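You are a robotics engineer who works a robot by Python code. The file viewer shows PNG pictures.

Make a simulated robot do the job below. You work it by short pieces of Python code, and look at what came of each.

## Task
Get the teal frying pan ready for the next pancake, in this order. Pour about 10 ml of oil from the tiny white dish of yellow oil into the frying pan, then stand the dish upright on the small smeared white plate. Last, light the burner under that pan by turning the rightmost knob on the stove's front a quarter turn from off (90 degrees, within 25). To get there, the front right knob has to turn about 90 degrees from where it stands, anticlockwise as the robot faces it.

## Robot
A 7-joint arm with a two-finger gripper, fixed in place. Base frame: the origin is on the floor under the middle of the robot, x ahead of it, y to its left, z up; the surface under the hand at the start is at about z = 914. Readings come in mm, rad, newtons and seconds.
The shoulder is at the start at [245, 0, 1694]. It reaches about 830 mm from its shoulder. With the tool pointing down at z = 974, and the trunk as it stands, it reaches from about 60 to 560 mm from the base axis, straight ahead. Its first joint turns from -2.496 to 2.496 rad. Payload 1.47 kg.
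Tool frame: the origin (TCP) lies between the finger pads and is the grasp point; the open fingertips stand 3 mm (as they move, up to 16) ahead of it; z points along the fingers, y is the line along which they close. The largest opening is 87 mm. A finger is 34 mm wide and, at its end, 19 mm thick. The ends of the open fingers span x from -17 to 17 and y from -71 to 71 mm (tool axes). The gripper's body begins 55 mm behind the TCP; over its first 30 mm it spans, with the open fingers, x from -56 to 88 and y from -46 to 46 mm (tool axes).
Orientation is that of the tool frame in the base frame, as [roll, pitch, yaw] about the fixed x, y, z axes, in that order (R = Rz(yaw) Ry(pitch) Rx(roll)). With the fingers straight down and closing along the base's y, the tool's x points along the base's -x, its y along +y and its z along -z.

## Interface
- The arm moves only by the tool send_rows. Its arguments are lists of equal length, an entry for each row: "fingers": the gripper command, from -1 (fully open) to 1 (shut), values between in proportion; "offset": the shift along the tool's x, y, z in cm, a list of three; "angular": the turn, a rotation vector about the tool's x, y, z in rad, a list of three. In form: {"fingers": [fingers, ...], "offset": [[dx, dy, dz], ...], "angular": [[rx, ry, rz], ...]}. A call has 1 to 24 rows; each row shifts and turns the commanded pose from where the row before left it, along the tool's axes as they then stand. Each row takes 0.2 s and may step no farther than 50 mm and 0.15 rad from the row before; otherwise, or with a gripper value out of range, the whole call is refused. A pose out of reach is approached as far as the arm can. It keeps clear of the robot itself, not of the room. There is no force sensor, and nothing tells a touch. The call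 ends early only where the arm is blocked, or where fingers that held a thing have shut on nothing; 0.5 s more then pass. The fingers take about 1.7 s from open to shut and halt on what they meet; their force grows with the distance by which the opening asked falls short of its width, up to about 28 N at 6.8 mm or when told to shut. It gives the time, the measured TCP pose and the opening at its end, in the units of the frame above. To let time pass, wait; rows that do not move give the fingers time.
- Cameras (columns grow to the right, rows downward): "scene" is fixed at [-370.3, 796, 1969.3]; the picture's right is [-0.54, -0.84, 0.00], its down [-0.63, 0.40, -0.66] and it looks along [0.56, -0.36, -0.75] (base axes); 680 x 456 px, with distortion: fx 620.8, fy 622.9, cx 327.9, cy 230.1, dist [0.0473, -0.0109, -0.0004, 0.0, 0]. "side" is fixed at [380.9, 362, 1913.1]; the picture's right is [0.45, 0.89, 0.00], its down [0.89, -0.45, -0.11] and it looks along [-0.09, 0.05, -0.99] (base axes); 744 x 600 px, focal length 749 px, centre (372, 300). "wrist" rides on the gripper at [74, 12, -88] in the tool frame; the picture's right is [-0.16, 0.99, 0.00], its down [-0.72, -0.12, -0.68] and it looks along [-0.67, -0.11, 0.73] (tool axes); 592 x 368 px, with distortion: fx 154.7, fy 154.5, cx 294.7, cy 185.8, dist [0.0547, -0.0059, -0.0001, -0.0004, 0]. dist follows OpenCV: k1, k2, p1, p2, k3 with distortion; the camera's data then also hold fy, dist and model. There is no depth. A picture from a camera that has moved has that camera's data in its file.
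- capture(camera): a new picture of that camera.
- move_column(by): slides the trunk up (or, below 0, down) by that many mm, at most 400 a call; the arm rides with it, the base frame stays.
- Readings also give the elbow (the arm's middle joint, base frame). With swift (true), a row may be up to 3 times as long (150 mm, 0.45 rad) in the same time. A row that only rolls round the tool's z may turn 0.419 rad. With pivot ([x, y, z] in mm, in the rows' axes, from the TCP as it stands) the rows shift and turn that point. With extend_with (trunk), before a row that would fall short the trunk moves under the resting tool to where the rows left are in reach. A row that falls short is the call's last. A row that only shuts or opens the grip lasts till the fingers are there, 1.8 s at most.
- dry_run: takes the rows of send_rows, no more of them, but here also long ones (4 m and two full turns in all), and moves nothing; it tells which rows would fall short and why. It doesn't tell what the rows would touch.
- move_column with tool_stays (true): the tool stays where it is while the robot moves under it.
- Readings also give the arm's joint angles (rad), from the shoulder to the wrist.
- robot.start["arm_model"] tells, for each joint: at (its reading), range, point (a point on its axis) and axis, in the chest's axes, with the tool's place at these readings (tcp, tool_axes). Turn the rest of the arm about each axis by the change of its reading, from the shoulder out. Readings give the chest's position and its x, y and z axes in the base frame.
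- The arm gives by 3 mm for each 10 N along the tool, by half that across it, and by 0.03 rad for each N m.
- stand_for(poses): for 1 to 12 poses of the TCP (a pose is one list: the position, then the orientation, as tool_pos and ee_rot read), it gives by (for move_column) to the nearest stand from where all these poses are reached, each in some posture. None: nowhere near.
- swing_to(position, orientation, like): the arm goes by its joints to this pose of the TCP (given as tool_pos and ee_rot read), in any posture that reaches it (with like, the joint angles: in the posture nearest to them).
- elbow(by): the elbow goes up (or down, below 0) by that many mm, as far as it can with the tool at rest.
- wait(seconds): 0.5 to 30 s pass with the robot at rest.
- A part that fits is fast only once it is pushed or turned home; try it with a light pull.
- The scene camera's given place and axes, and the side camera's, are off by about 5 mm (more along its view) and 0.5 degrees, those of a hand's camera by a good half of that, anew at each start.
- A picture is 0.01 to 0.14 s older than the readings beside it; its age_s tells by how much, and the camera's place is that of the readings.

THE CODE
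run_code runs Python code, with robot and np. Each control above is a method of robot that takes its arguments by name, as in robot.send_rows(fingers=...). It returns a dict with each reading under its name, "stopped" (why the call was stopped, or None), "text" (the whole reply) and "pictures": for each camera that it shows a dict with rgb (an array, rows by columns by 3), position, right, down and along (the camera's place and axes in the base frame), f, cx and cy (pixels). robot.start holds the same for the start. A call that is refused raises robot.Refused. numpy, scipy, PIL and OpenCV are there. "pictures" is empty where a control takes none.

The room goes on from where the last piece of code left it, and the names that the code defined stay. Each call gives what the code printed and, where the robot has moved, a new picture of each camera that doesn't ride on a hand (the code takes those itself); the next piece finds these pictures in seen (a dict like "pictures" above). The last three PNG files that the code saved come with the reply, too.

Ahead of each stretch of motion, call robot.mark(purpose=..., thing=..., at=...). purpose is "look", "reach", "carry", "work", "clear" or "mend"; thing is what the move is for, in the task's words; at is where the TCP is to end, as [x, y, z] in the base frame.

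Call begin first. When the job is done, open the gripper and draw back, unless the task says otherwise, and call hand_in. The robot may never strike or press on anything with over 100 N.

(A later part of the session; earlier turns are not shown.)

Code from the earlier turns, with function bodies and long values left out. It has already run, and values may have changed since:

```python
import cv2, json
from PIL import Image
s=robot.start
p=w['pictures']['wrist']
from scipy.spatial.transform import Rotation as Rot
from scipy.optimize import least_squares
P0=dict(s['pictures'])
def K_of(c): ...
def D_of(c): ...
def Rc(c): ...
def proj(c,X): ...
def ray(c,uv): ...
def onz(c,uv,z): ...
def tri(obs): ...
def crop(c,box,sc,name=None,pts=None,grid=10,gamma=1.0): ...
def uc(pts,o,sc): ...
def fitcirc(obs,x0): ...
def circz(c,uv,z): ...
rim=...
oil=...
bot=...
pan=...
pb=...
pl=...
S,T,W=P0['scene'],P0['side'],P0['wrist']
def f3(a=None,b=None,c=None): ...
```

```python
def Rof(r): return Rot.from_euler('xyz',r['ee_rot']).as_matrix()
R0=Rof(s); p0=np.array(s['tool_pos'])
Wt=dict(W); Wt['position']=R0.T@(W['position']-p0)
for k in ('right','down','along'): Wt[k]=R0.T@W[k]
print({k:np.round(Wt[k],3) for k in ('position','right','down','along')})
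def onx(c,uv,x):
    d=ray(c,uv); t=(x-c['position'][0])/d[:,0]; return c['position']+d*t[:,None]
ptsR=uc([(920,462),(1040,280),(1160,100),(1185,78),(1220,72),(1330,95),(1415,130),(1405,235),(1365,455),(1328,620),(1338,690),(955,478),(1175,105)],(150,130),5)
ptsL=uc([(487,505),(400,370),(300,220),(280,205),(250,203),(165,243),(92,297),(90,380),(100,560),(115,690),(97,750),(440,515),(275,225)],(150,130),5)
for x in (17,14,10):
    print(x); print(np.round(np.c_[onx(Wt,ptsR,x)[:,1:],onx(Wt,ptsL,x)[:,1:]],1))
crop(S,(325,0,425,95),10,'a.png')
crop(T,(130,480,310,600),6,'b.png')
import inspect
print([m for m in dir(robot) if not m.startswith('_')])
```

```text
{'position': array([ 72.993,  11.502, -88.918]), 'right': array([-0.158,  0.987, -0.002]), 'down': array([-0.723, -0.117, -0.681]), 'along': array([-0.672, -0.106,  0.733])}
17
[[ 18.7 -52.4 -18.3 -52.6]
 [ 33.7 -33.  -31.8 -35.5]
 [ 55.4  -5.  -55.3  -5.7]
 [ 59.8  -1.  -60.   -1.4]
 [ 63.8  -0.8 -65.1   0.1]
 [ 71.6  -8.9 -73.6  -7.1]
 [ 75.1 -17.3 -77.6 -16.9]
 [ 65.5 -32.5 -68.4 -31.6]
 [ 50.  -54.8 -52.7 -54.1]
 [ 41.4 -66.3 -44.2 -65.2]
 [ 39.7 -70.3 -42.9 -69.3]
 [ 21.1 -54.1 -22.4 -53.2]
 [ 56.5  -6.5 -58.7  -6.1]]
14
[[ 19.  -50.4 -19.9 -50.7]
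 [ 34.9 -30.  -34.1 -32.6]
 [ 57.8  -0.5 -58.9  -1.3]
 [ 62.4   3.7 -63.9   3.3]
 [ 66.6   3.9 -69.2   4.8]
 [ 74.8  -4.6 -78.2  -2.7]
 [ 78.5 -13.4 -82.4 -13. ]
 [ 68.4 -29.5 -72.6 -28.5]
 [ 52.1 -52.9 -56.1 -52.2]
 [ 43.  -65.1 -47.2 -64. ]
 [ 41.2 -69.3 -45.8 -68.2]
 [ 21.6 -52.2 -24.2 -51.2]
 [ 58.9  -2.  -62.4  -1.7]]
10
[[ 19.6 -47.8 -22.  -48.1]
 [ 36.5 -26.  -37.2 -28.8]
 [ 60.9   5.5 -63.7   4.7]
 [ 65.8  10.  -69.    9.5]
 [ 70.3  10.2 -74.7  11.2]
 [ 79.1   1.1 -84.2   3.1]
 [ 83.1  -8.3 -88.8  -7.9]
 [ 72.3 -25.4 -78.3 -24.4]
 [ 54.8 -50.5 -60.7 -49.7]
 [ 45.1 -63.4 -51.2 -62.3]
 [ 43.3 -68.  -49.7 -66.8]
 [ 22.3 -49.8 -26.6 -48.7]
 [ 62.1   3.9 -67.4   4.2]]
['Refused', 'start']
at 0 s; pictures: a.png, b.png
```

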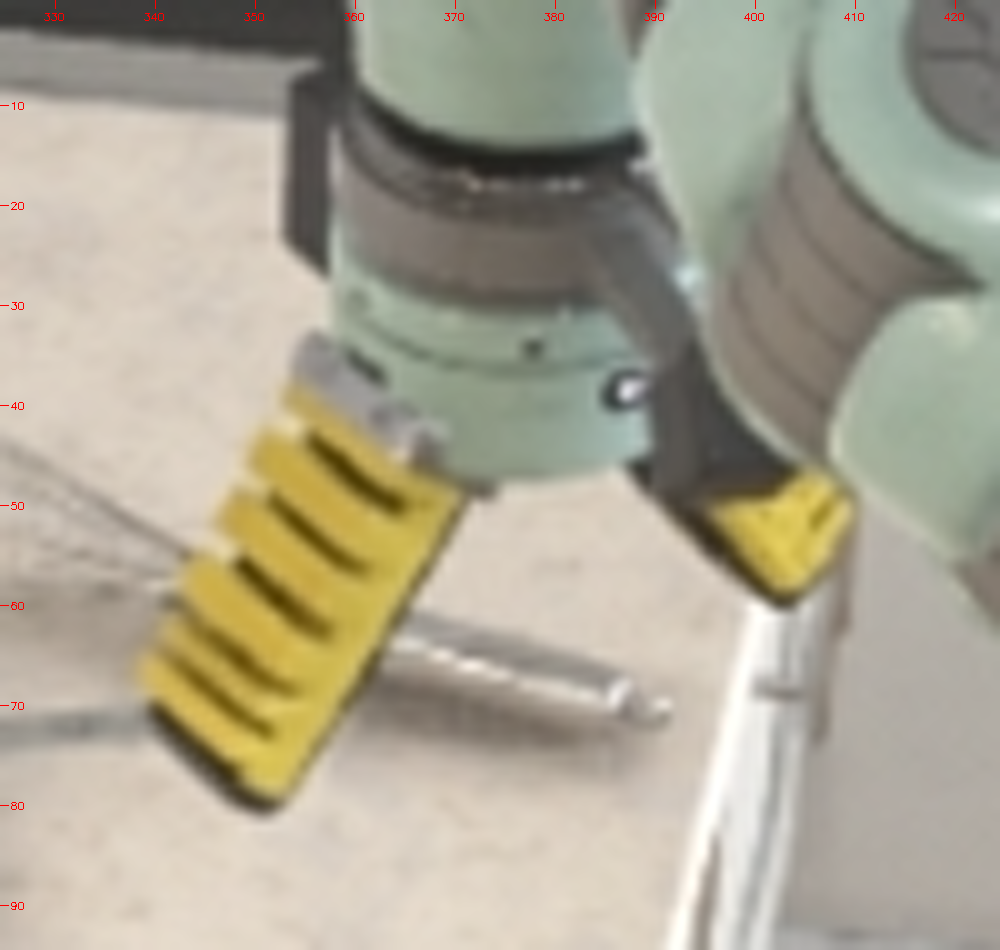

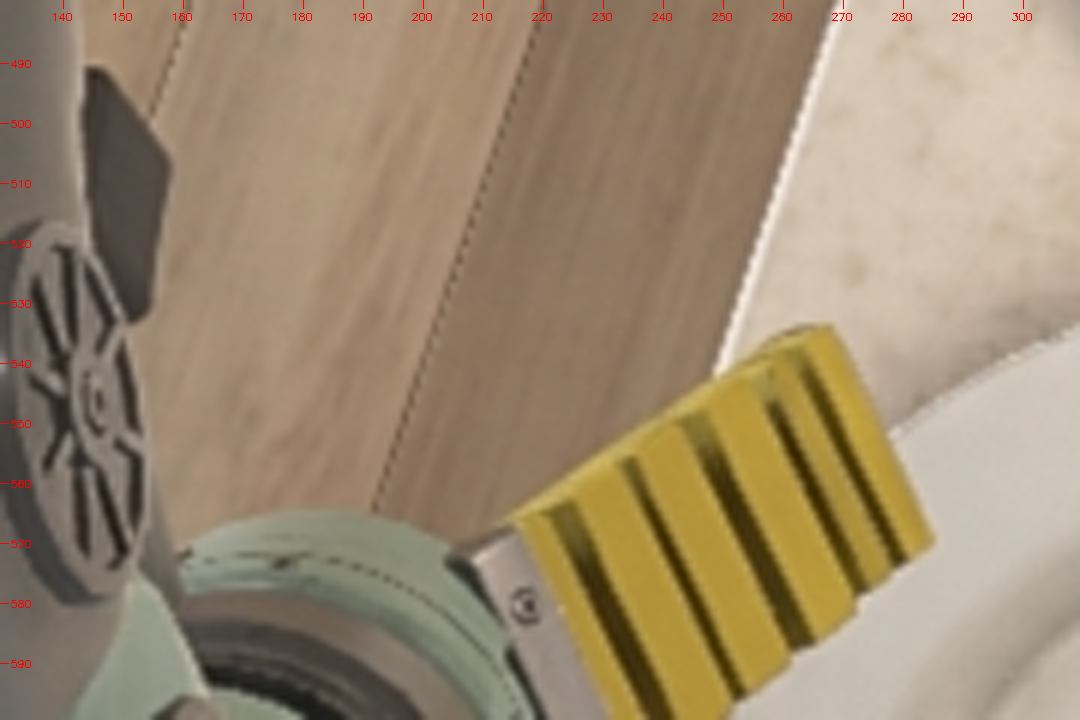

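```python
def eul(R): return [float(v) for v in Rot.from_matrix(R).as_euler('xyz')]
def pose(p,R): return [float(v) for v in p]+eul(R)
def Rpinch(az,lean):
    # az: horizontal direction (deg) from the pinch toward the dish centre; lean: tool z tipped toward it (deg)
    a=np.radians(az); l=np.radians(lean); h=np.array([np.cos(a),np.sin(a),0]); up=np.array([0,0,1.])
    z=h*np.sin(l)-up*np.cos(l); y=h*np.cos(l)+up*np.sin(l); return np.c_[np.cross(y,z),y,z]
print(np.round(Rpinch(90,0),2))
# room lines
print('counter front',onz(T,[(327,306),(253,530)],914)); print('counter/stove',onz(T,[(327,306),(743,437)],914))
print('stove front',onz(T,[(307,297),(406,0)],925))
for z in (1400,1500,1600,1700): print('hood corner',onz(T,(660,200),z),onz(T,(743,231),z))
bowl={'scene':np.array([(296,285),(395,220),(485,270),(385,346)])/2,'side':np.array([(1003,1190),(1165,1041),(1350,1190),(1060,1095),(1280,1090)])/2}
print('bowl',fitcirc([(P0[k],bowl[k]) for k in bowl],[750,480,1020,100]))
dc=np.array([526,526,949.])
for az in (45,60,75,90,105,120,135):
    a=np.radians(az);h=np.array([np.cos(a),np.sin(a),0])
    g=pose(dc-42*h+[0,0,3],Rpinch(az,22))
    po=pose(np.array([243,539,1005])-70*h+[0,0,50],Rpinch(az,-18))
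    pl_=pose(np.array([438,340,960])-42*h,Rpinch(az,22))
    print(az,[robot.stand_for(poses=[q])['text'] for q in (g,po,pl_)])
def Rknob(roll,pitch=0,yaw=45):
    a=np.radians(yaw); z=np.array([np.cos(a)*np.cos(np.radians(pitch)),np.sin(a)*np.cos(np.radians(pitch)),-np.sin(np.radians(pitch))])
    y=np.array([np.sin(a),-np.cos(a),0]); x=np.cross(y,z)
    return Rot.from_rotvec(np.array([np.cos(np.pi/4),np.sin(np.pi/4),0])*np.radians(roll)).as_matrix()@np.c_[x,y,z]
print(np.round(Rknob(0),2))
for r0 in (0,180):
    print(r0,robot.stand_for(poses=[pose([153,367,835],Rknob(r0+d)) for d in (0,-45,-90)]+[pose([118,332,835],Rknob(r0))])['text'])
```

```text
[[-1.  0.  0.]
 [ 0.  1.  0.]
 [ 0.  0. -1.]]
counter front [[266.25702129 352.7382433  914.        ]
 [483.89503888 135.81379312 914.        ]]
counter/stove [[266.25702129 352.7382433  914.        ]
 [669.93404415 762.68600923 914.        ]]
stove front [[244.72353378 334.57877726 925.        ]
 [-63.48867691 641.62570102 925.        ]]
hood corner [ 361.29230072  597.98464138 1400.        ] [ 406.73851323  638.63346143 1400.        ]
hood corner [ 365.11371941  551.99270192 1500.        ] [ 401.70274764  584.71931966 1500.        ]
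hood corner [ 368.93513809  506.00076246 1600.        ] [ 396.66698205  530.80517789 1600.        ]
hood corner [ 372.75655678  460.00882299 1700.        ] [ 391.63121647  476.89103612 1700.        ]
bowl (array([ 738.2,  454.3, 1023.7,  108.3]), np.float64(4.23))
45 ['by: -400.0', 'by: None', 'by: -200.0']
60 ['by: -400.0', 'by: None', 'by: -200.0']
75 ['by: -400.0', 'by: None', 'by: -200.0']
90 ['by: -500.0', 'by: None', 'by: -200.0']
105 ['by: None', 'by: None', 'by: -200.0']
120 ['by: None', 'by: None', 'by: -200.0']
135 ['by: None', 'by: None', 'by: -300.0']
[[ 0.    0.71  0.71]
 [ 0.   -0.71  0.71]
 [ 1.    0.    0.  ]]
code6:27: UserWarning: Gimbal lock detected. Setting third angle to zero since it is not possible to uniquely determine all angles.
  print(r0,robot.stand_for(poses=[pose([153,367,835],Rknob(r0+d)) for d in (0,-45,-90)]+[pose([118,332,835],Rknob(r0))])['text'])
0 by: -500.0
180 by: -500.0
at 0 s; pictures: scene, side
```

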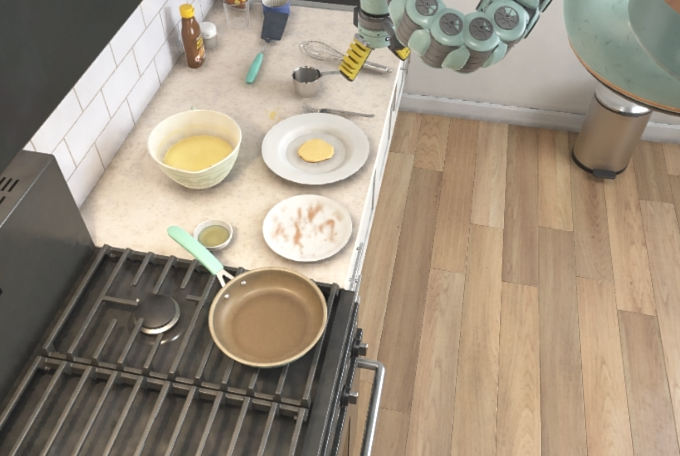

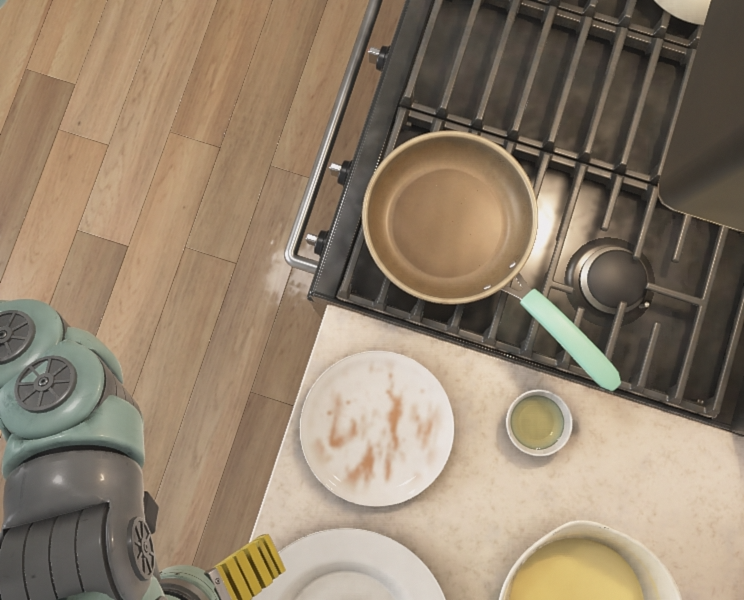

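```python
am=s['arm_model']; q0=np.array(am['at']); rng=np.array(am['range'])
def rv(ax,a):
    ax=np.asarray(ax,float); Kx=np.array([[0,-ax[2],ax[1]],[ax[2],0,-ax[0]],[-ax[1],ax[0],0]]); return np.eye(3)+np.sin(a)*Kx+(1-np.cos(a))*Kx@Kx
cnt=[1,3,2,4,1,3,1]
# local axes
Rr=np.eye(3); loc=[]
for i in range(7):
    a=np.array(am['axis'][i]); a/=np.linalg.norm(a); l=np.round(Rr.T@a); print(np.round(Rr.T@a,3)); loc.append(l); Rr=Rr@rv(l,q0[i]*cnt[i])
Rtool=np.round(Rr.T@np.array(am['tool_axes']).T,3); print(Rtool)
u,_,vt=np.linalg.svd(Rtool); Rtool=u@vt
after=[[85],[47]*3,[47]*2,[47]*4,[47],[47,47,60],[122.5]]
def fk(q,cz=1609.1,pts=False):
    p=np.array([245.5,-0.3,85+cz]); R=np.eye(3); L=[p]
    for i in range(7):
        Ri=rv(loc[i],q[i])
        for d in after[i]:
            R=R@Ri; p=p-R[:,2]*d; L.append(p)
    return (p,R@Rtool,np.array(L)) if pts else (p,R@Rtool)
pp,RR,L=fk(q0,0,True); print(np.round(L,1)); print(np.round(RR,3))
def ik(p,R,cz,qi,w=0.0):
    def res(q):
        a,B=fk(q,cz); return np.r_[a-p,200*Rot.from_matrix(B@R.T).as_rotvec(),w*(q-qi)*np.array(cnt)]
    o=least_squares(res,np.clip(qi,rng[:,0]+1e-4,rng[:,1]-1e-4),bounds=(rng[:,0],rng[:,1]),max_nfev=60)
    return o.x,np.linalg.norm(o.fun[:6])
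def ikany(p,R,cz,n=8):
    out=[]
    for k in range(n):
        q,e=ik(p,R,cz,np.random.uniform(rng[:,0],rng[:,1]) if k else q0); out.append((e,q))
    out.sort(key=lambda t:t[0]); return out
import time; t=time.time()
for az in (62,):
    a=np.radians(az);h=np.array([np.cos(a),np.sin(a),0])
    for cz in (1309,1259,1209,1109):
        for e,q in ikany(dc-42*h+[0,0,3],Rpinch(az,22),cz)[:4]: print(cz,round(e,1),np.round(q,2))
print(time.time()-t)
```

```text
[ 0.  0. -1.]
[-0. -1.  0.]
[-1.  0.  0.]
[-0. -1. -0.]
[ 0. -0. -1.]
[-0. -1.  0.]
[-0.  0. -1.]
[[-1.  0. -0.]
 [ 0.  1.  0.]
 [ 0.  0. -1.]]
[[ 2.455e+02 -3.000e-01  8.500e+01]
 [ 2.455e+02 -3.000e-01  0.000e+00]
 [ 2.501e+02  2.700e+00 -4.670e+01]
 [ 2.592e+02  8.600e+00 -9.240e+01]
 [ 2.726e+02  1.730e+01 -1.366e+02]
 [ 2.690e+02  4.710e+01 -1.728e+02]
 [ 2.495e+02  8.710e+01 -1.879e+02]
 [ 2.535e+02  1.338e+02 -1.918e+02]
 [ 2.795e+02  1.720e+02 -1.833e+02]
 [ 3.191e+02  1.893e+02 -1.650e+02]
 [ 3.596e+02  1.802e+02 -1.430e+02]
 [ 4.001e+02  1.711e+02 -1.209e+02]
 [ 4.451e+02  1.610e+02 -1.301e+02]
 [ 4.741e+02  1.545e+02 -1.665e+02]
 [ 4.741e+02  1.545e+02 -2.265e+02]
 [ 4.741e+02  1.545e+02 -3.490e+02]]
[[-1. -0. -0.]
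 [-0.  1. -0.]
 [ 0. -0. -1.]]
1309 0.0 [-0.76  0.39 -0.22  0.11 -0.2  -0.43  1.65]
1309 0.0 [-0.61  0.45 -0.31  0.02 -0.19 -0.36  1.75]
1309 0.0 [ 1.72 -0.39 -0.23 -0.11  0.21  0.42 -1.66]
1309 0.0 [-0.62  0.47 -0.31 -0.02 -0.16 -0.33  1.77]
1259 0.0 [-0.69  0.4  -0.28  0.16 -0.24 -0.49  1.65]
1259 0.0 [-0.53  0.44 -0.37  0.08 -0.23 -0.45  1.73]
1259 0.0 [-1.63  0.44  0.37  0.08  0.23 -0.45  1.41]
1259 2.2 [-1.58  0.41  0.35  0.13 -2.86  0.48 -1.69]
1209 0.0 [ 2.32 -0.41  0.2  -0.21 -0.17  0.57 -1.54]
1209 0.0 [-0.49  0.47 -0.41  0.1  -0.18 -0.49  1.75]
1209 0.0 [-0.64  0.43 -0.32  0.17 -0.23 -0.54  1.66]
1209 0.0 [-1.61  0.65  0.39 -0.13 -0.19 -0.32  1.39]
1109 0.0 [-0.78  0.51 -0.22  0.19 -0.07 -0.63  1.66]
1109 0.0 [-0.68  0.52 -0.28  0.16 -0.06 -0.61  1.7 ]
1109 0.0 [-0.87  0.5  -0.15  0.21 -0.06 -0.65  1.63]
1109 25.8 [ 1.75 -0.42 -0.27 -0.3   0.26  0.66 -1.57]
0.7717463970184326
at 0 s; pictures: none, as the robot has not moved
```

```python
def margin(q): return np.min(np.minimum(q-rng[:,0],rng[:,1]-q)*np.array(cnt))
def pourpose(lip,az,th,lean=22):
    a=np.radians(az);h=np.array([np.cos(a),np.sin(a),0])
    Rg=Rpinch(az,lean); lip_t=Rg.T@(84*h+[0,0,-3])
    R=Rpinch(az,lean-th); return np.array(lip)-R@lip_t,R
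for az in (62,90,110,130,150,180):
    a=np.radians(az);h=np.array([np.cos(a),np.sin(a),0])
    for th in (35,50):
        pp,R=pourpose(np.array([243,539,1005])-10*h,az,th)
        o=[]
        for cz in (1359,1309,1259,1209):
            sols=ikany(pp,R,cz,6); good=[margin(q) for e,q in sols if e<0.5]
            o.append((round(sols[0][0]),round(max(good),2) if good else None))
        print(az,th,np.round(pp),o,robot.stand_for(poses=[pose(pp,R)])['text'])
```

```text
62 35 [ 207.  471. 1056.] [(6, None), (4, None), (5, None), (12, None)] by: None
62 50 [ 214.  485. 1071.] [(48, None), (47, None), (49, None), (59, None)] by: None
90 35 [ 243.  462. 1056.] [(4, None), (2, None), (3, None), (16, None)] by: -300.0
90 50 [ 243.  477. 1071.] [(52, None), (50, None), (54, None), (69, None)] by: None
110 35 [ 269.  467. 1056.] [(5, None), (3, None), (4, None), (13, None)] by: None
110 50 [ 264.  481. 1071.] [(50, None), (49, None), (51, None), (63, None)] by: None
130 35 [ 293.  480. 1056.] [(9, None), (6, None), (8, None), (13, None)] by: None
130 50 [ 283.  492. 1071.] [(45, None), (43, None), (45, None), (52, None)] by: None
150 35 [ 310.  500. 1056.] [(14, None), (12, None), (13, None), (17, None)] by: None
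150 50 [ 296.  508. 1071.] [(38, None), (36, None), (37, None), (42, None)] by: None
180 35 [ 320.  539. 1056.] [(24, None), (22, None), (22, None), (27, None)] by: None
180 50 [ 305.  539. 1071.] [(25, None), (22, None), (23, None), (27, None)] by: None
at 0 s; pictures: scene, side
```

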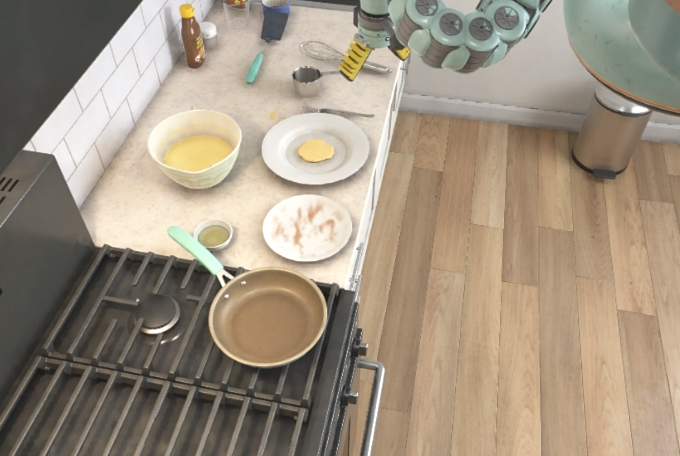

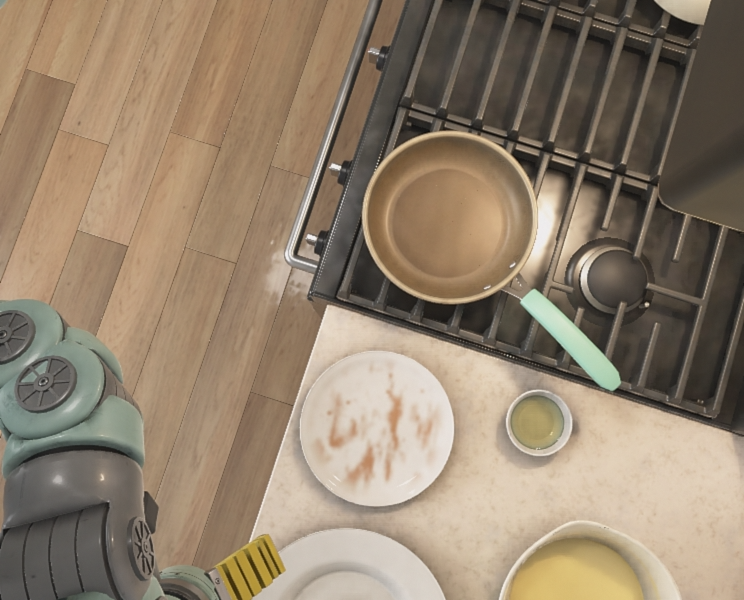

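```python
def hv(az): a=np.radians(az); return np.array([np.cos(a),np.sin(a),0])
def pourpose2(lip,az,daz,th,lean=22):
    Rg=Rpinch(az,lean); lip_t=Rg.T@(42*hv(az)+42*hv(az+daz)+[0,0,-3])
    R=rv(hv(az+daz+90),np.radians(th))@Rg; return np.array(lip)-R@lip_t,R
def spare(p,R,cz,qi):
    d=p-np.array([245,0,0]); d[2]=0; d/=np.linalg.norm(d)
    q,e=ik(p,R,cz,qi)
    if e>0.5: return -round(e)
    k=0
    while k<100:
        q,e=ik(p+d*(k+5),R,cz,q)
        if e>0.5: break
        k+=5
    return k
qi=np.array([-0.61,0.45,-0.31,0.02,-0.19,-0.36,1.75])
czs=(1389,1359,1329,1299,1269,1239,1209)
print('grasp',[spare(dc-42*hv(62)+[0,0,3],Rpinch(62,22),cz,qi) for cz in czs])
print('grasp16',[spare(dc-42*hv(62)+[0,0,3],Rpinch(62,16),cz,qi) for cz in czs])
print('lift',[spare(dc-42*hv(62)+[0,0,60],Rpinch(62,22),cz,qi) for cz in czs])
print('plate',[spare(np.array([438,340,960])-42*hv(62),Rpinch(62,22),cz,qi) for cz in czs])
for az,daz in ((90,45),(90,60),(75,60)):
  for th in (0,35,50):
    pp,R=pourpose2([255,520,1010],az,daz,th)
    print(az,daz,th,np.round(pp),[spare(pp,R,cz,qi) for cz in czs])
for r0 in (0,45,90,180):
  for cz in (1259,1209,1159,1109,1059):
    sols=ikany(np.array([153,367,835.]),Rknob(r0),cz,6); print(r0,cz,round(sols[0][0],1),np.round(sols[0][1],2))
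```

```text
grasp [-9, 0, 10, 15, 25, 30, 30]
grasp16 [-22, -13, -6, 0, 5, 10, 10]
lift [10, 15, 25, 30, 30, 30, 30]
plate [-63, -75, -88, -103, -113, -118, -117]
90 45 0 [ 285.  448. 1013.] [-19, 100, 100, 100, 100, -1, -16]
90 45 35 [ 274.  459. 1054.] [25, 30, 35, 35, 35, 35, -6]
90 45 50 [ 265.  468. 1067.] [-17, -14, -11, -9, -9, -10, -13]
90 60 0 [ 291.  457. 1013.] [100, 100, 100, 100, 100, 100, -14]
90 60 35 [ 280.  464. 1049.] [45, 50, 55, 55, 60, 55, 55]
90 60 50 [ 270.  469. 1060.] [0, 5, 15, 15, 20, 20, 15]
75 60 0 [ 274.  450. 1013.] [-18, -31, 100, 100, 100, 100, -8]
75 60 35 [ 265.  459. 1049.] [15, 25, 30, 30, 30, 30, -3]
75 60 50 [ 256.  467. 1060.] [-23, -18, -15, -13, -12, -12, -14]
0 1259 3.1 [ 0.73 -0.25  0.05  0.02  1.62 -0.57 -0.68]
0 1209 0.0 [-0.05 -0.31 -0.33  0.13  2.01 -0.47 -0.63]
0 1159 0.0 [-1.6   0.05 -0.48  0.19  0.53  0.5   1.89]
0 1109 0.0 [-1.63  0.02 -0.56  0.25  0.38  0.45  1.75]
0 1059 0.0 [-1.74  0.03 -0.62  0.31  0.34  0.42  1.59]
45 1259 3.1 [-2.41  0.25 -0.05 -0.02 -1.52 -0.57  0.11]
45 1209 0.0 [-1.81  0.13 -0.33  0.12 -2.22 -0.56 -0.29]
45 1159 0.0 [-1.82  0.08 -0.39  0.22 -2.38 -0.5  -0.53]
45 1109 0.0 [ 1.43 -0.04  0.53 -0.26  0.47 -0.46 -0.64]
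45 1059 0.0 [-1.75  0.03 -0.62  0.31  0.34  0.42  2.37]
90 1259 3.1 [-2.41  0.25 -0.05 -0.02 -1.52 -0.57  0.89]
90 1209 0.0 [ 0.84 -0.41  0.13  0.23 -1.41  0.57 -1.86]
90 1159 0.0 [-1.9   0.09 -0.36  0.23 -2.3  -0.51  0.23]
90 1109 0.0 [-1.85  0.06 -0.46  0.29 -2.49 -0.46  0.07]
90 1059 0.0 [-1.97  0.07 -0.48  0.35 -2.48 -0.44 -0.13]
180 1259 3.1 [ 0.73 -0.25  0.05  0.02 -1.52  0.57 -0.68]
180 1209 0.0 [-1.52  0.12 -0.43  0.05  0.7   0.58 -1.  ]
180 1159 0.0 [-1.92  0.09 -0.35  0.24 -2.27 -0.51  1.79]
180 1109 0.0 [ 1.33 -0.06  0.48 -0.28 -2.54  0.46 -1.48]
180 1059 0.0 [-2.37  0.11 -0.15  0.4  -1.88 -0.53  1.22]
at 0 s; pictures: none, as the robot has not moved
```

```python
for cz in (1389,1329,1279,1229):
    sols=ikany(np.array([438,340,960])-42*hv(62),Rpinch(62,22),cz,10)
    for e,q in sols[:4]: print(cz,round(e,1),np.round(q,2),round(margin(q),2))
def rows_between(pa,Ra,pb,Rb):
    return (Ra.T@(pb-pa)/10).tolist(), Rot.from_matrix(Ra.T@Rb).as_rotvec().tolist()
def mkrows(p,R,wps,f):
    off=[];ang=[]
    for pb,Rb in wps:
        o,a=rows_between(p,R,pb,Rb); off.append(o);ang.append(a);p,R=pb,Rb
    fs=[float(f)]*len(off) if np.isscalar(f) else [float(v) for v in f]
    return dict(fingers=fs,offset=off,angular=ang)
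def slerp(Ra,Rb,t): return Ra@Rot.from_rotvec(Rot.from_matrix(Ra.T@Rb).as_rotvec()*t).as_matrix()
def ease(n): t=np.arange(1,n+1)/n; return t*t*(3-2*t)
def line(pa,Ra,pb,Rb,n,e=True):
    return [(pa+(pb-pa)*t,slerp(Ra,Rb,t)) for t in (ease(n) if e else np.arange(1,n+1)/n)]
Rg=Rpinch(62,22); pg=dc-42*hv(62)+[0,0,3]
pre=pg-Rg[:,2]*80; print(pre)
r=robot.dry_run(**mkrows(p0,R0,line(p0,R0,pre+[0,0,330],Rg,12),0.3)); print(r['text'])
```

```text
1389 0.0 [-1.38 -0.01  0.63  0.49 -2.11  0.45 -0.88] 0.0
1389 0.0 [-0.73 -0.01 -0.61  0.5   2.16  0.47 -2.32] 0.04
1389 0.0 [-0.87  0.01 -0.43  0.52 -0.72 -0.53  0.98] 0.39
1389 0.0 [-1.2   0.01  0.4   0.53  0.7  -0.54  2.05] 0.43
1329 0.0 [-0.95  0.05 -0.63  0.57 -1.15 -0.54  0.78] 0.0
1329 0.0 [-0.99  0.06 -0.54  0.58 -1.03 -0.58  0.84] 0.17
1329 0.0 [-1.07  0.05 -0.29  0.6   2.52  0.67 -2.04] 0.03
1329 0.0 [-1.02  0.05 -0.46  0.58  2.23  0.61 -2.23] 0.2
1279 0.0 [-1.06  0.12 -0.63  0.61  1.81  0.6  -2.41] 0.0
1279 0.0 [-1.08  0.12 -0.59  0.61 -1.29 -0.61  0.75] 0.07
1279 0.0 [-1.11  0.12 -0.52  0.61  1.95  0.65 -2.35] 0.09
1279 0.0 [-1.07  0.12 -0.61  0.61 -1.31 -0.61  0.74] 0.03
1229 0.0 [-0.97  0.19  0.63  0.62  1.56 -0.63  2.41] 0.0
1229 0.0 [-1.12  0.19 -0.62  0.62 -1.53 -0.65  0.67] 0.02
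1229 0.0 [-0.95  0.19  0.58  0.62  1.5  -0.66  2.4 ] 0.07
1229 0.0 [-1.15  0.19 -0.55  0.63 -1.45 -0.68  0.68] 0.01
[ 492.21282294  462.45556191 1026.17470837]
would fall short: row 4 (row 4: joint 3, 6 at its end (1 is at the shoulder); short by 12.0 mm and 0.017 rad; another posture of the arm reaches the last pose; with extend_with the robot looks for a place from which the rows are in reach)
at 0 s; pictures: scene, side
```

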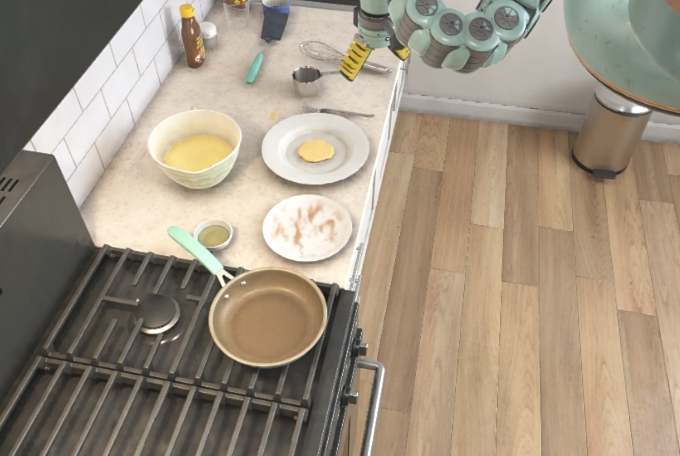

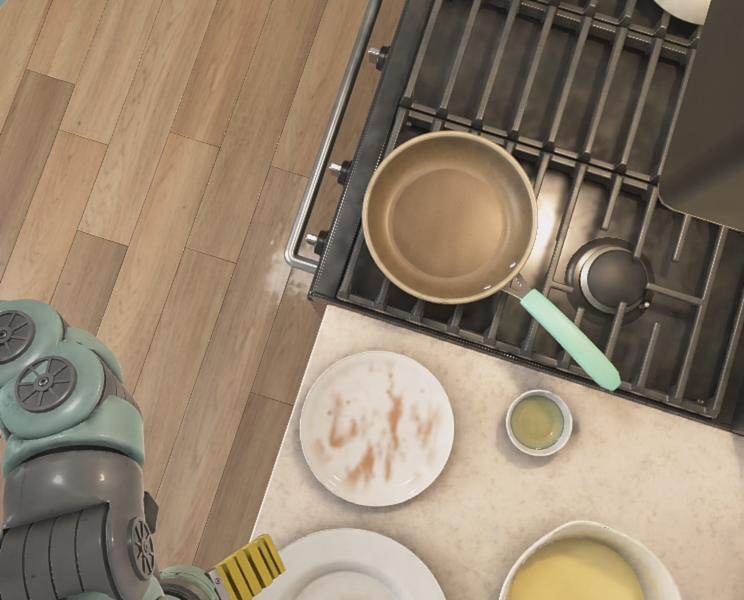

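```python
def bez(P,t):
    P=[np.array(x,float) for x in P]
    while len(P)>1: P=[a+(b-a)*t for a,b in zip(P[:-1],P[1:])]
    return P[0]
def track(wps,cz,q,show=True):
    for pp,R in wps:
        q,e=ik(pp,R,cz,q,w=1.0)
        if show: print(np.round(pp),round(e,1),np.round(q,2),round(margin(q),2))
    return q
AZ=65
Rg=Rpinch(AZ,22); pg=dc-42*hv(AZ)+[0,0,3]
pre=pg-Rg[:,2]*70
top=pre+[0,0,310]
wps=[(bez([p0,[480,260,1240],[487,380,1270],top],t),slerp(R0,Rg,t)) for t in ease(12)]
qq=track(wps,1609,q0)
track(line(pre,Rg,pg,Rg,3),1299,qq)
r=robot.dry_run(**mkrows(p0,R0,wps,0.3)); print(r['text'])
```

```text
[ 475.  161. 1260.] 0.0 [-0.57  0.12 -0.62  0.57 -1.56 -0.68 -0.19] 0.0
[ 476.  178. 1257.] 0.0 [-0.56  0.11 -0.63  0.55 -1.51 -0.68 -0.09] 0.0
[ 477.  205. 1255.] 0.0 [-0.55  0.11 -0.63  0.53 -1.43 -0.67  0.05] 0.0
[ 479.  239. 1254.] 0.0 [-0.53  0.12 -0.63  0.5  -1.33 -0.66  0.23] 0.0
[ 481.  277. 1258.] 0.0 [-0.5   0.13 -0.62  0.46 -1.22 -0.65  0.44] 0.02
[ 484.  317. 1265.] 0.0 [-0.46  0.15 -0.6   0.41 -1.09 -0.64  0.66] 0.05
[ 487.  357. 1275.] 0.0 [-0.44  0.19 -0.58  0.37 -0.95 -0.63  0.88] 0.1
[ 490.  392. 1288.] 0.0 [-0.44  0.23 -0.54  0.32 -0.79 -0.62  1.1 ] 0.17
[ 493.  422. 1302.] 0.0 [-0.46  0.27 -0.5   0.29 -0.64 -0.6   1.28] 0.24
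[ 495.  445. 1315.] 0.0 [-0.5   0.31 -0.46  0.26 -0.52 -0.58  1.41] 0.29
[ 497.  459. 1324.] 0.0 [-0.53  0.34 -0.43  0.24 -0.44 -0.57  1.49] 0.32
[ 497.  464. 1327.] 0.0 [-0.54  0.35 -0.41  0.23 -0.42 -0.57  1.51] 0.34
[ 500.  470. 1000.] 0.0 [-0.58  0.35 -0.37  0.21 -0.36 -0.54  1.53] 0.42
[505. 482. 969.] 0.0 [-0.67  0.37 -0.29  0.16 -0.25 -0.48  1.56] 0.6
[508. 488. 952.] 0.0 [-0.74  0.39 -0.23  0.13 -0.18 -0.44  1.57] 0.71
every row is in reach
at 0 s; pictures: scene, side
```

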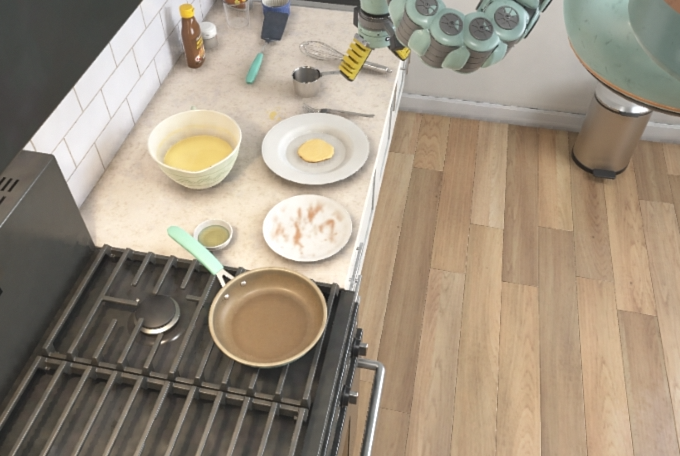

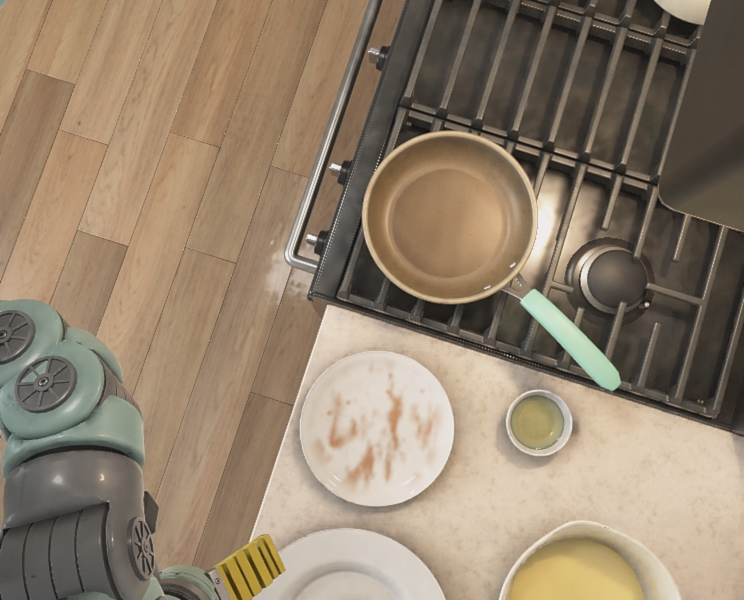

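```python
cmd=[p0.copy(),R0.copy()]
def go(wps,f,**k):
    r=robot.send_rows(**mkrows(cmd[0],cmd[1],wps,f),**k)
    cmd[0],cmd[1]=np.array(wps[-1][0],float),wps[-1][1]
    print(r['text'],'| stopped',r['stopped'])
    print('err',np.round(np.array(r['tool_pos'])-cmd[0],1),np.round(Rot.from_matrix(Rof(r)@cmd[1].T).as_rotvec(),3))
    return r
def dry(wps,f): return robot.dry_run(**mkrows(cmd[0],cmd[1],wps,f))['text']
def wcap():
    r=robot.capture(camera='wrist'); return r['pictures']['wrist']
robot.mark(purpose='reach',thing='tiny white dish of yellow oil',at=[float(v) for v in pg])
r1=go(wps,np.r_[np.linspace(-1,0.3,9)[1:],[0.3]*4])
W1=wcap(); crop(W1,(0,0,592,368),2,'a.png',grid=50)
```

```text
time_s: 2.8
tool_pos: [497.1, 464.3, 1327.8]
ee_rot: [2.753, -0.004, 2.703]
width: 32.6
joint angles: [-0.447, 0.351, -0.471, 0.211, -0.449, -0.552, 1.543]
elbow: [391.9, 250.2, 1484.8]
joints allow a turn about the tool's z of: [1.396, -4.712]
trunk travel left (down, up): [-984.0, 256.0]
chest position: [0.5, -0.4, 1609.5]
chest axes: [[1.0, 0.0, 0.0001], [0.0, 1.0, 0.0001], [-0.0001, -0.0001, 1.0]] | stopped None
err [-0.1  0.1  0.9] [ 0.006  0.002 -0.002]
at 3 s; pictures: scene, side, a.png
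```

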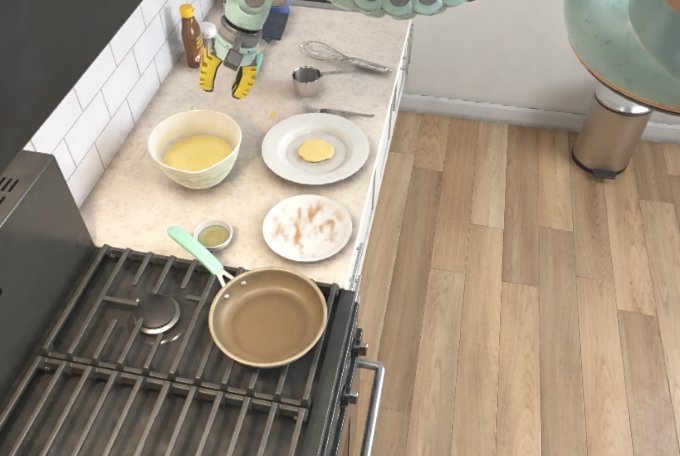

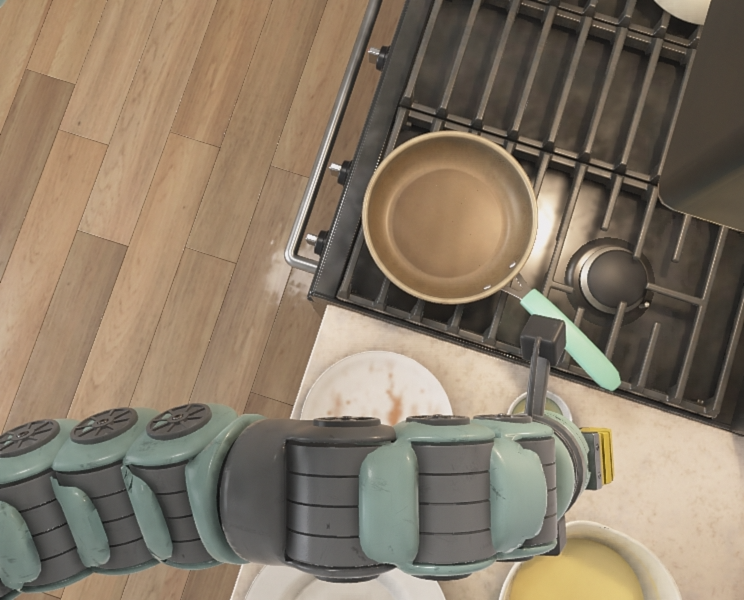

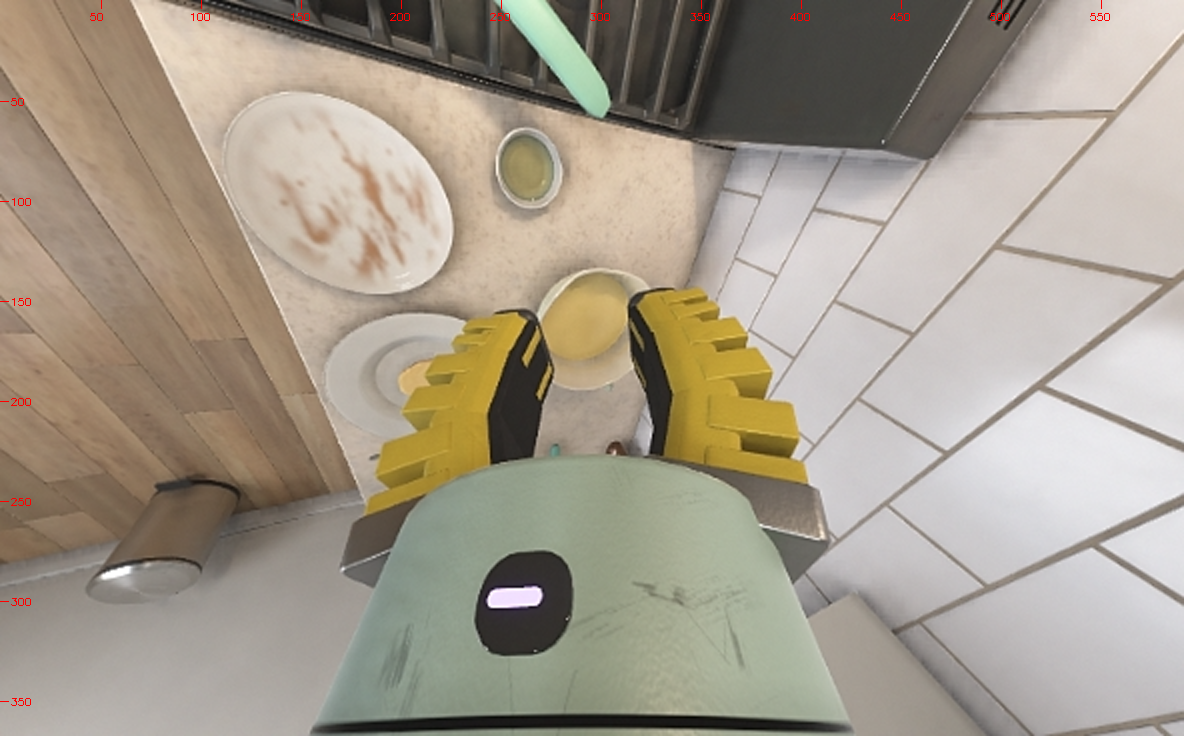

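```python
crop(W1,(170,130,430,280),6,'a.png',gamma=0.7)
crop(seen['scene'],(185,10,285,110),10,'b.png')
S1=seen['scene']; T1=seen['side']
crop(W1,(235,55,295,115),14,'c.png')
```

```text
at 3 s; pictures: a.png, b.png, c.png
```

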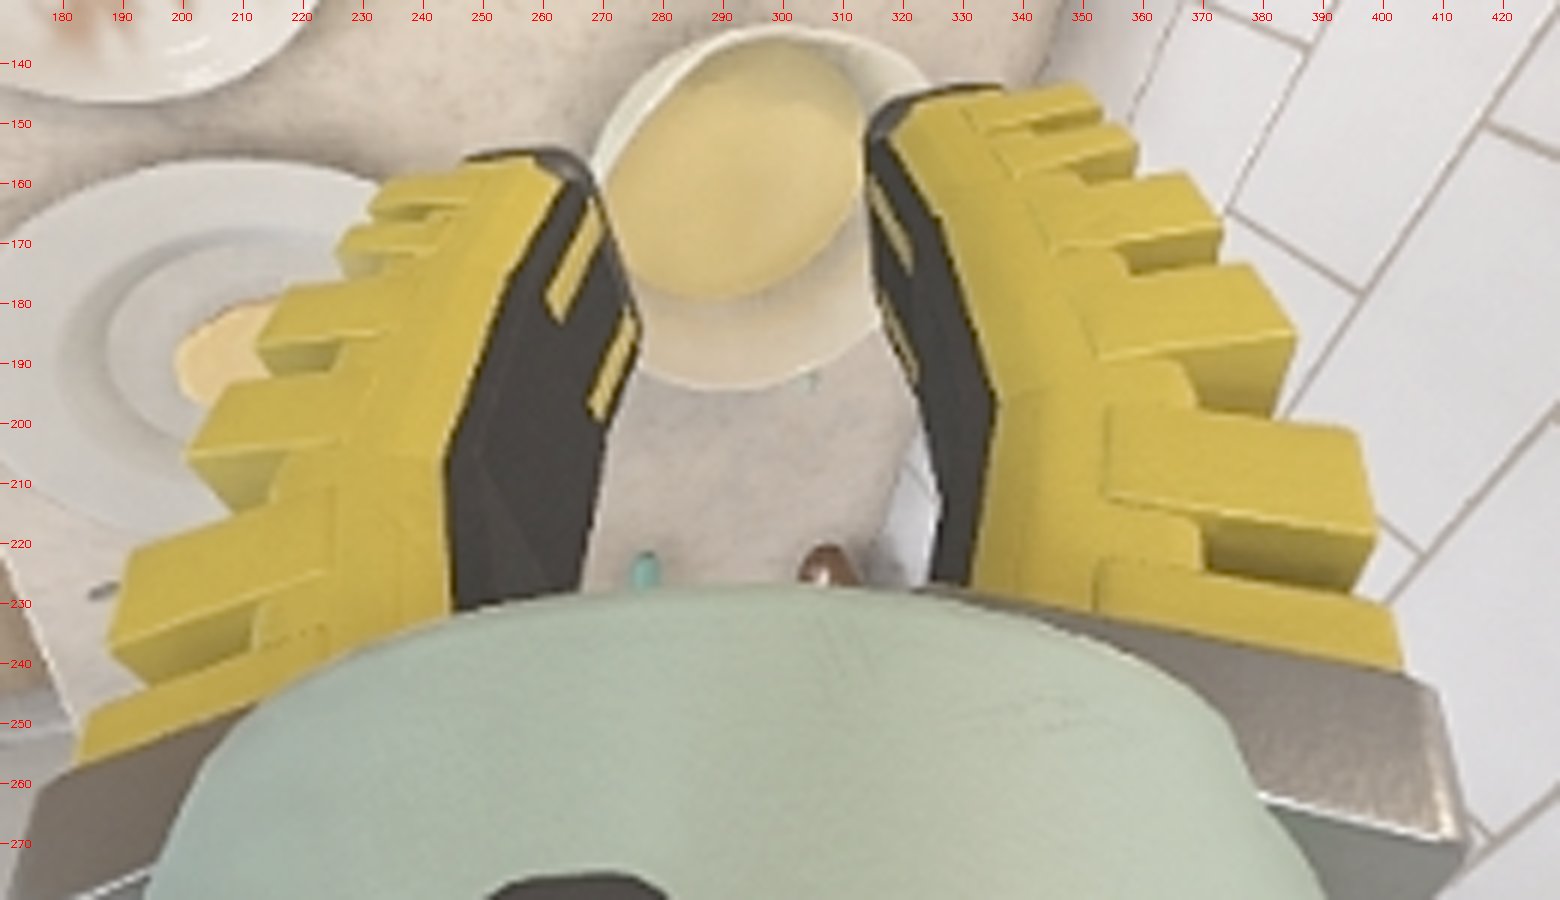

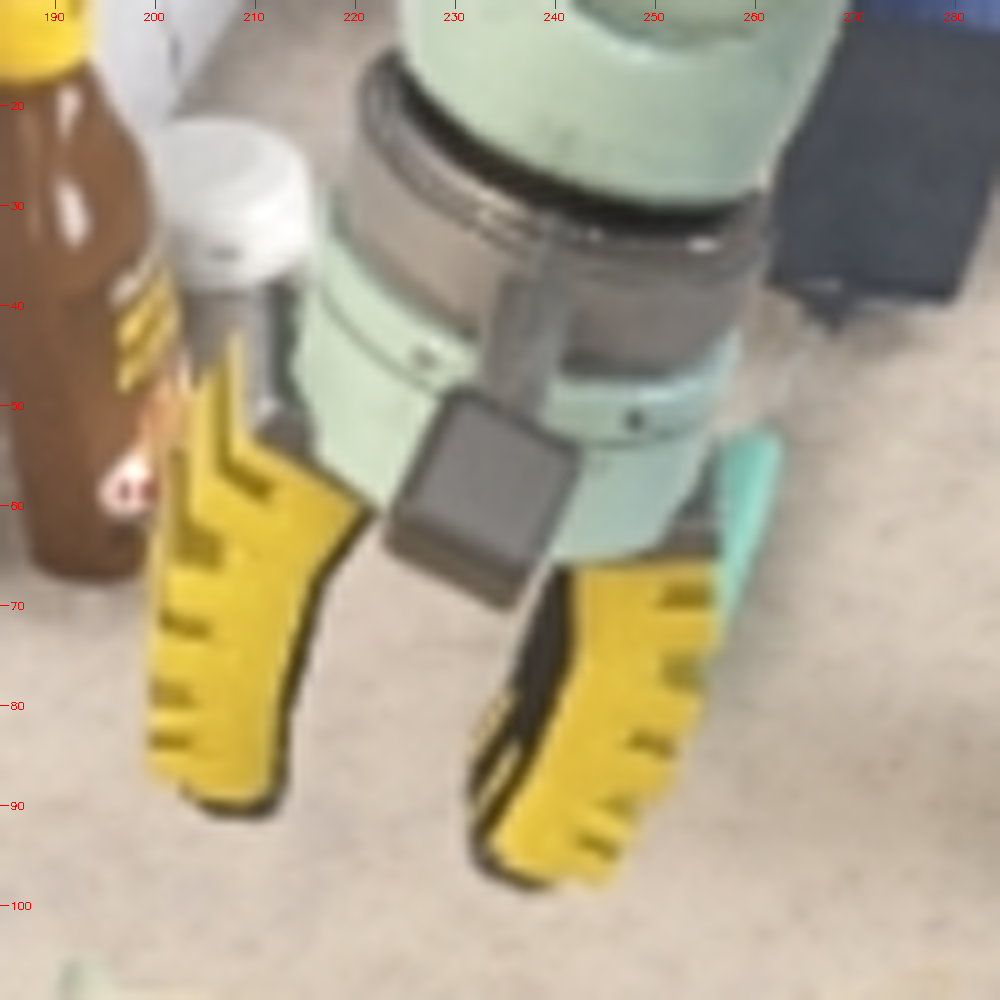

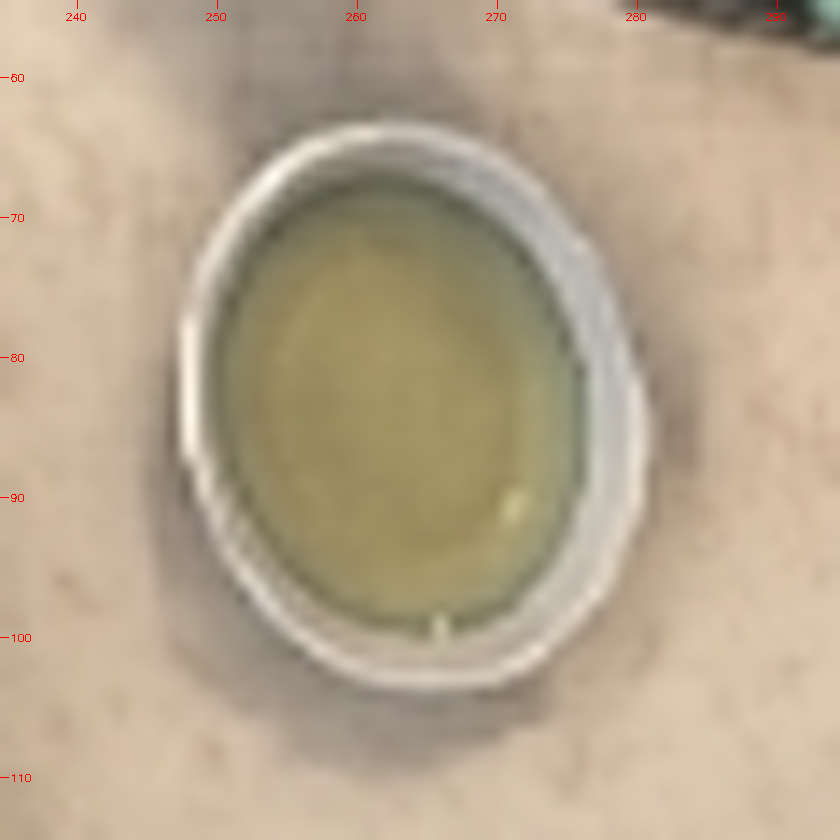

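```python
def totool(c,r):
    R=Rof(r); p=np.array(r['tool_pos']); o=dict(c); o['position']=R.T@(c['position']-p)
    for k in ('right','down','along'): o[k]=R.T@c[k]
    return o
Wt1=totool(W1,r1); print({k:np.round(Wt1[k],3) for k in ('position','right','down','along')})
nearR=uc([(965,585),(992,400),(935,220),(878,140)],(170,130),6)
nearL=uc([(458,610),(452,455),(515,272),(570,183)],(170,130),6)
farR=uc([(928,585),(940,500),(900,372),(875,315)],(170,130),6)
farL=uc([(582,585),(595,520),(610,420),(643,335)],(170,130),6)
for x in (17,15): print(x,'\n',np.round(np.c_[onx(Wt1,nearR,x)[:,1:],onx(Wt1,nearL,x)[:,1:],onx(Wt1,farR,-x)[:,1:],onx(Wt1,farL,-x)[:,1:]],1))
tipR=uc([(865,135),(885,100),(930,88),(1000,85),(1085,83)],(170,130),6); tipL=uc([(593,172),(575,153),(535,147),(470,158),(385,180)],(170,130),6)
for x in (17,15,13): print(x,'\n',np.round(np.c_[onx(Wt1,tipR,x)[:,1:],onx(Wt1,tipL,x)[:,1:]],1))
St=totool(S1,r1)
print(np.round(onx(St,uc([(372,515),(325,590),(292,705),(285,790),(265,820),(200,808),(148,770)],(185,10),10),17),1))
print(np.round(onx(St,uc([(568,570),(572,650),(535,770),(480,840),(485,870),(545,890),(605,882)],(185,10),10),17),1))
```

```text
{'position': array([ 72.614,  12.687, -89.258]), 'right': array([-0.16 ,  0.987,  0.   ]), 'down': array([-0.723, -0.117, -0.681]), 'along': array([-0.672, -0.11 ,  0.732])}
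17 
 [[ 18.  -55.1 -17.6 -53.5  17.3 -33.9 -21.6 -30. ]
 [ 22.7 -39.1 -21.7 -38.7  20.2 -23.  -21.3 -21. ]
 [ 21.8 -14.8 -21.  -14.4  18.1  -1.7 -21.3  -4.6]
 [ 17.8   1.1 -17.5   1.1  16.   10.1 -18.2  11.8]]
15 
 [[ 18.1 -53.9 -18.6 -52.2  17.2 -35.2 -20.9 -31.3]
 [ 23.1 -37.3 -23.  -36.9  20.1 -24.5 -20.5 -22.5]
 [ 22.1 -12.2 -22.2 -11.7  18.   -3.7 -20.5  -6.5]
 [ 18.    4.3 -18.5   4.4  15.9   7.9 -17.5   9.6]]
17 
 [[ 16.5   2.5 -15.    2.8]
 [ 19.4   9.5 -17.8   7.6]
 [ 24.8  10.7 -23.2  10.4]
 [ 32.5   9.  -31.4   9.9]
 [ 41.3   6.6 -41.5   7.4]]
15 
 [[ 16.6   5.8 -15.9   6.1]
 [ 19.7  13.1 -18.9  11.1]
 [ 25.2  14.3 -24.5  13.9]
 [ 33.2  12.5 -33.   13.4]
 [ 42.3  10.1 -43.5  10.9]]
13 
 [[ 16.8   9.1 -16.9   9.4]
 [ 19.9  16.6 -20.   14.6]
 [ 25.7  17.9 -25.8  17.5]
 [ 33.9  16.1 -34.6  17. ]
 [ 43.3  13.5 -45.4  14.3]]
[[ 17.    9.3 -53.8]
 [ 17.   13.  -37.7]
 [ 17.   12.6 -14.3]
 [ 17.    9.5   2.6]
 [ 17.   11.2   9.5]
 [ 17.   22.3  10.4]
 [ 17.   32.4   5.4]]
[[ 17.  -24.3 -53.4]
 [ 17.  -29.2 -38.7]
 [ 17.  -29.9 -13.8]
 [ 17.  -24.8   2.8]
 [ 17.  -27.3   8.5]
 [ 17.  -38.4   9.5]
 [ 17.  -47.9   4.9]]
at 3 s; pictures: none, as the robot has not moved
```

```python
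qi=np.array(r1['joint angles'])
czs=(1449,1419,1389,1359,1329,1299)
LE=33
print('grasp',[spare(dc-40*hv(65)+[0,0,-6],Rpinch(65,LE),cz,qi) for cz in czs])
qp=np.array([-0.87,0.01,-0.43,0.52,-0.72,-0.53,0.98])
for z in (955,1050):
  for az in (65,90):
    o=[]
    for cz in czs:
        q,e=ik(np.array([438,340,z])-40*hv(az),Rpinch(az,LE),cz,qp,w=1); o.append((round(e),round(margin(q),2)))
    print('plate',z,az,o)
for az,daz in ((90,0),(90,30),(110,0)):
  for th in (0,35,50):
    pp,R=pourpose2([245,535,1010],az,daz,th,LE)
    print(az,daz,th,np.round(pp),[spare(pp,R,cz,qp if th==0 else qi) for cz in czs])
```

```text
grasp [-24, -8, 5, 20, 30, 45]
plate 955 65 [(0, np.float64(0.57)), (0, np.float64(0.48)), (0, np.float64(0.42)), (0, np.float64(0.27)), (0, np.float64(0.12)), (0, np.float64(0.0))]
plate 955 90 [(0, np.float64(0.59)), (0, np.float64(0.45)), (0, np.float64(0.32)), (0, np.float64(0.19)), (0, np.float64(0.06)), (0, np.float64(0.0))]
plate 1050 65 [(0, np.float64(0.24)), (0, np.float64(0.1)), (1, np.float64(0.0)), (11, np.float64(0.0)), (16, np.float64(0.0)), (18, np.float64(0.0))]
plate 1050 90 [(0, np.float64(0.17)), (0, np.float64(0.03)), (0, np.float64(0.0)), (2, np.float64(0.0)), (14, np.float64(0.0)), (25, np.float64(0.0))]
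90 0 0 [ 245.  451. 1013.] [100, 100, 100, 100, 100, 100]
90 0 35 [ 245.  468. 1061.] [10, 20, 25, 30, 30, 30]
90 0 50 [ 245.  483. 1076.] [-37, -33, -29, -27, -26, -27]
90 30 0 [ 266.  457. 1013.] [100, 100, 100, 100, 100, 100]
90 30 35 [ 258.  470. 1057.] [20, 30, 35, 40, 45, 45]
90 30 50 [ 251.  483. 1072.] [-25, -20, -16, -13, -11, -11]
110 0 0 [ 274.  456. 1013.] [100, 100, 100, 100, 100, 100]
110 0 35 [ 268.  472. 1061.] [5, 15, 20, 25, 25, 25]
110 0 50 [ 263.  486. 1076.] [-37, -32, -29, -27, -26, -26]
at 3 s; pictures: none, as the robot has not moved
```

```python
r2=robot.move_column(by=-300); print(r2['text'])
cmd[0]=cmd[0]+[0,0,-300]
W2=wcap(); crop(W2,(0,0,592,368),2,'a.png',grid=50)
c=proj(W2,dc)[0].astype(int); print(c)
crop(W2,(c[0]-65,max(c[1]-65,0),c[0]+65,c[1]+60),9,'b.png')
```

```text
time_s: 8.1
tool_pos: [497.6, 462.2, 1026.7]
ee_rot: [2.753, -0.004, 2.704]
width: 32.6
joint angles: [-0.442, 0.351, -0.473, 0.208, -0.449, -0.55, 1.543]
elbow: [392.2, 248.5, 1186.8]
trunk travel left (down, up): [-684.0, 556.0]
chest position: [0.4, 0.5, 1311.7]
chest axes: [[1.0, 0.0, 0.0], [0.0, 1.0, 0.0], [0.0, 0.0, 1.0]]
[321 121]
at 8 s; pictures: scene, side, a.png, b.png
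```

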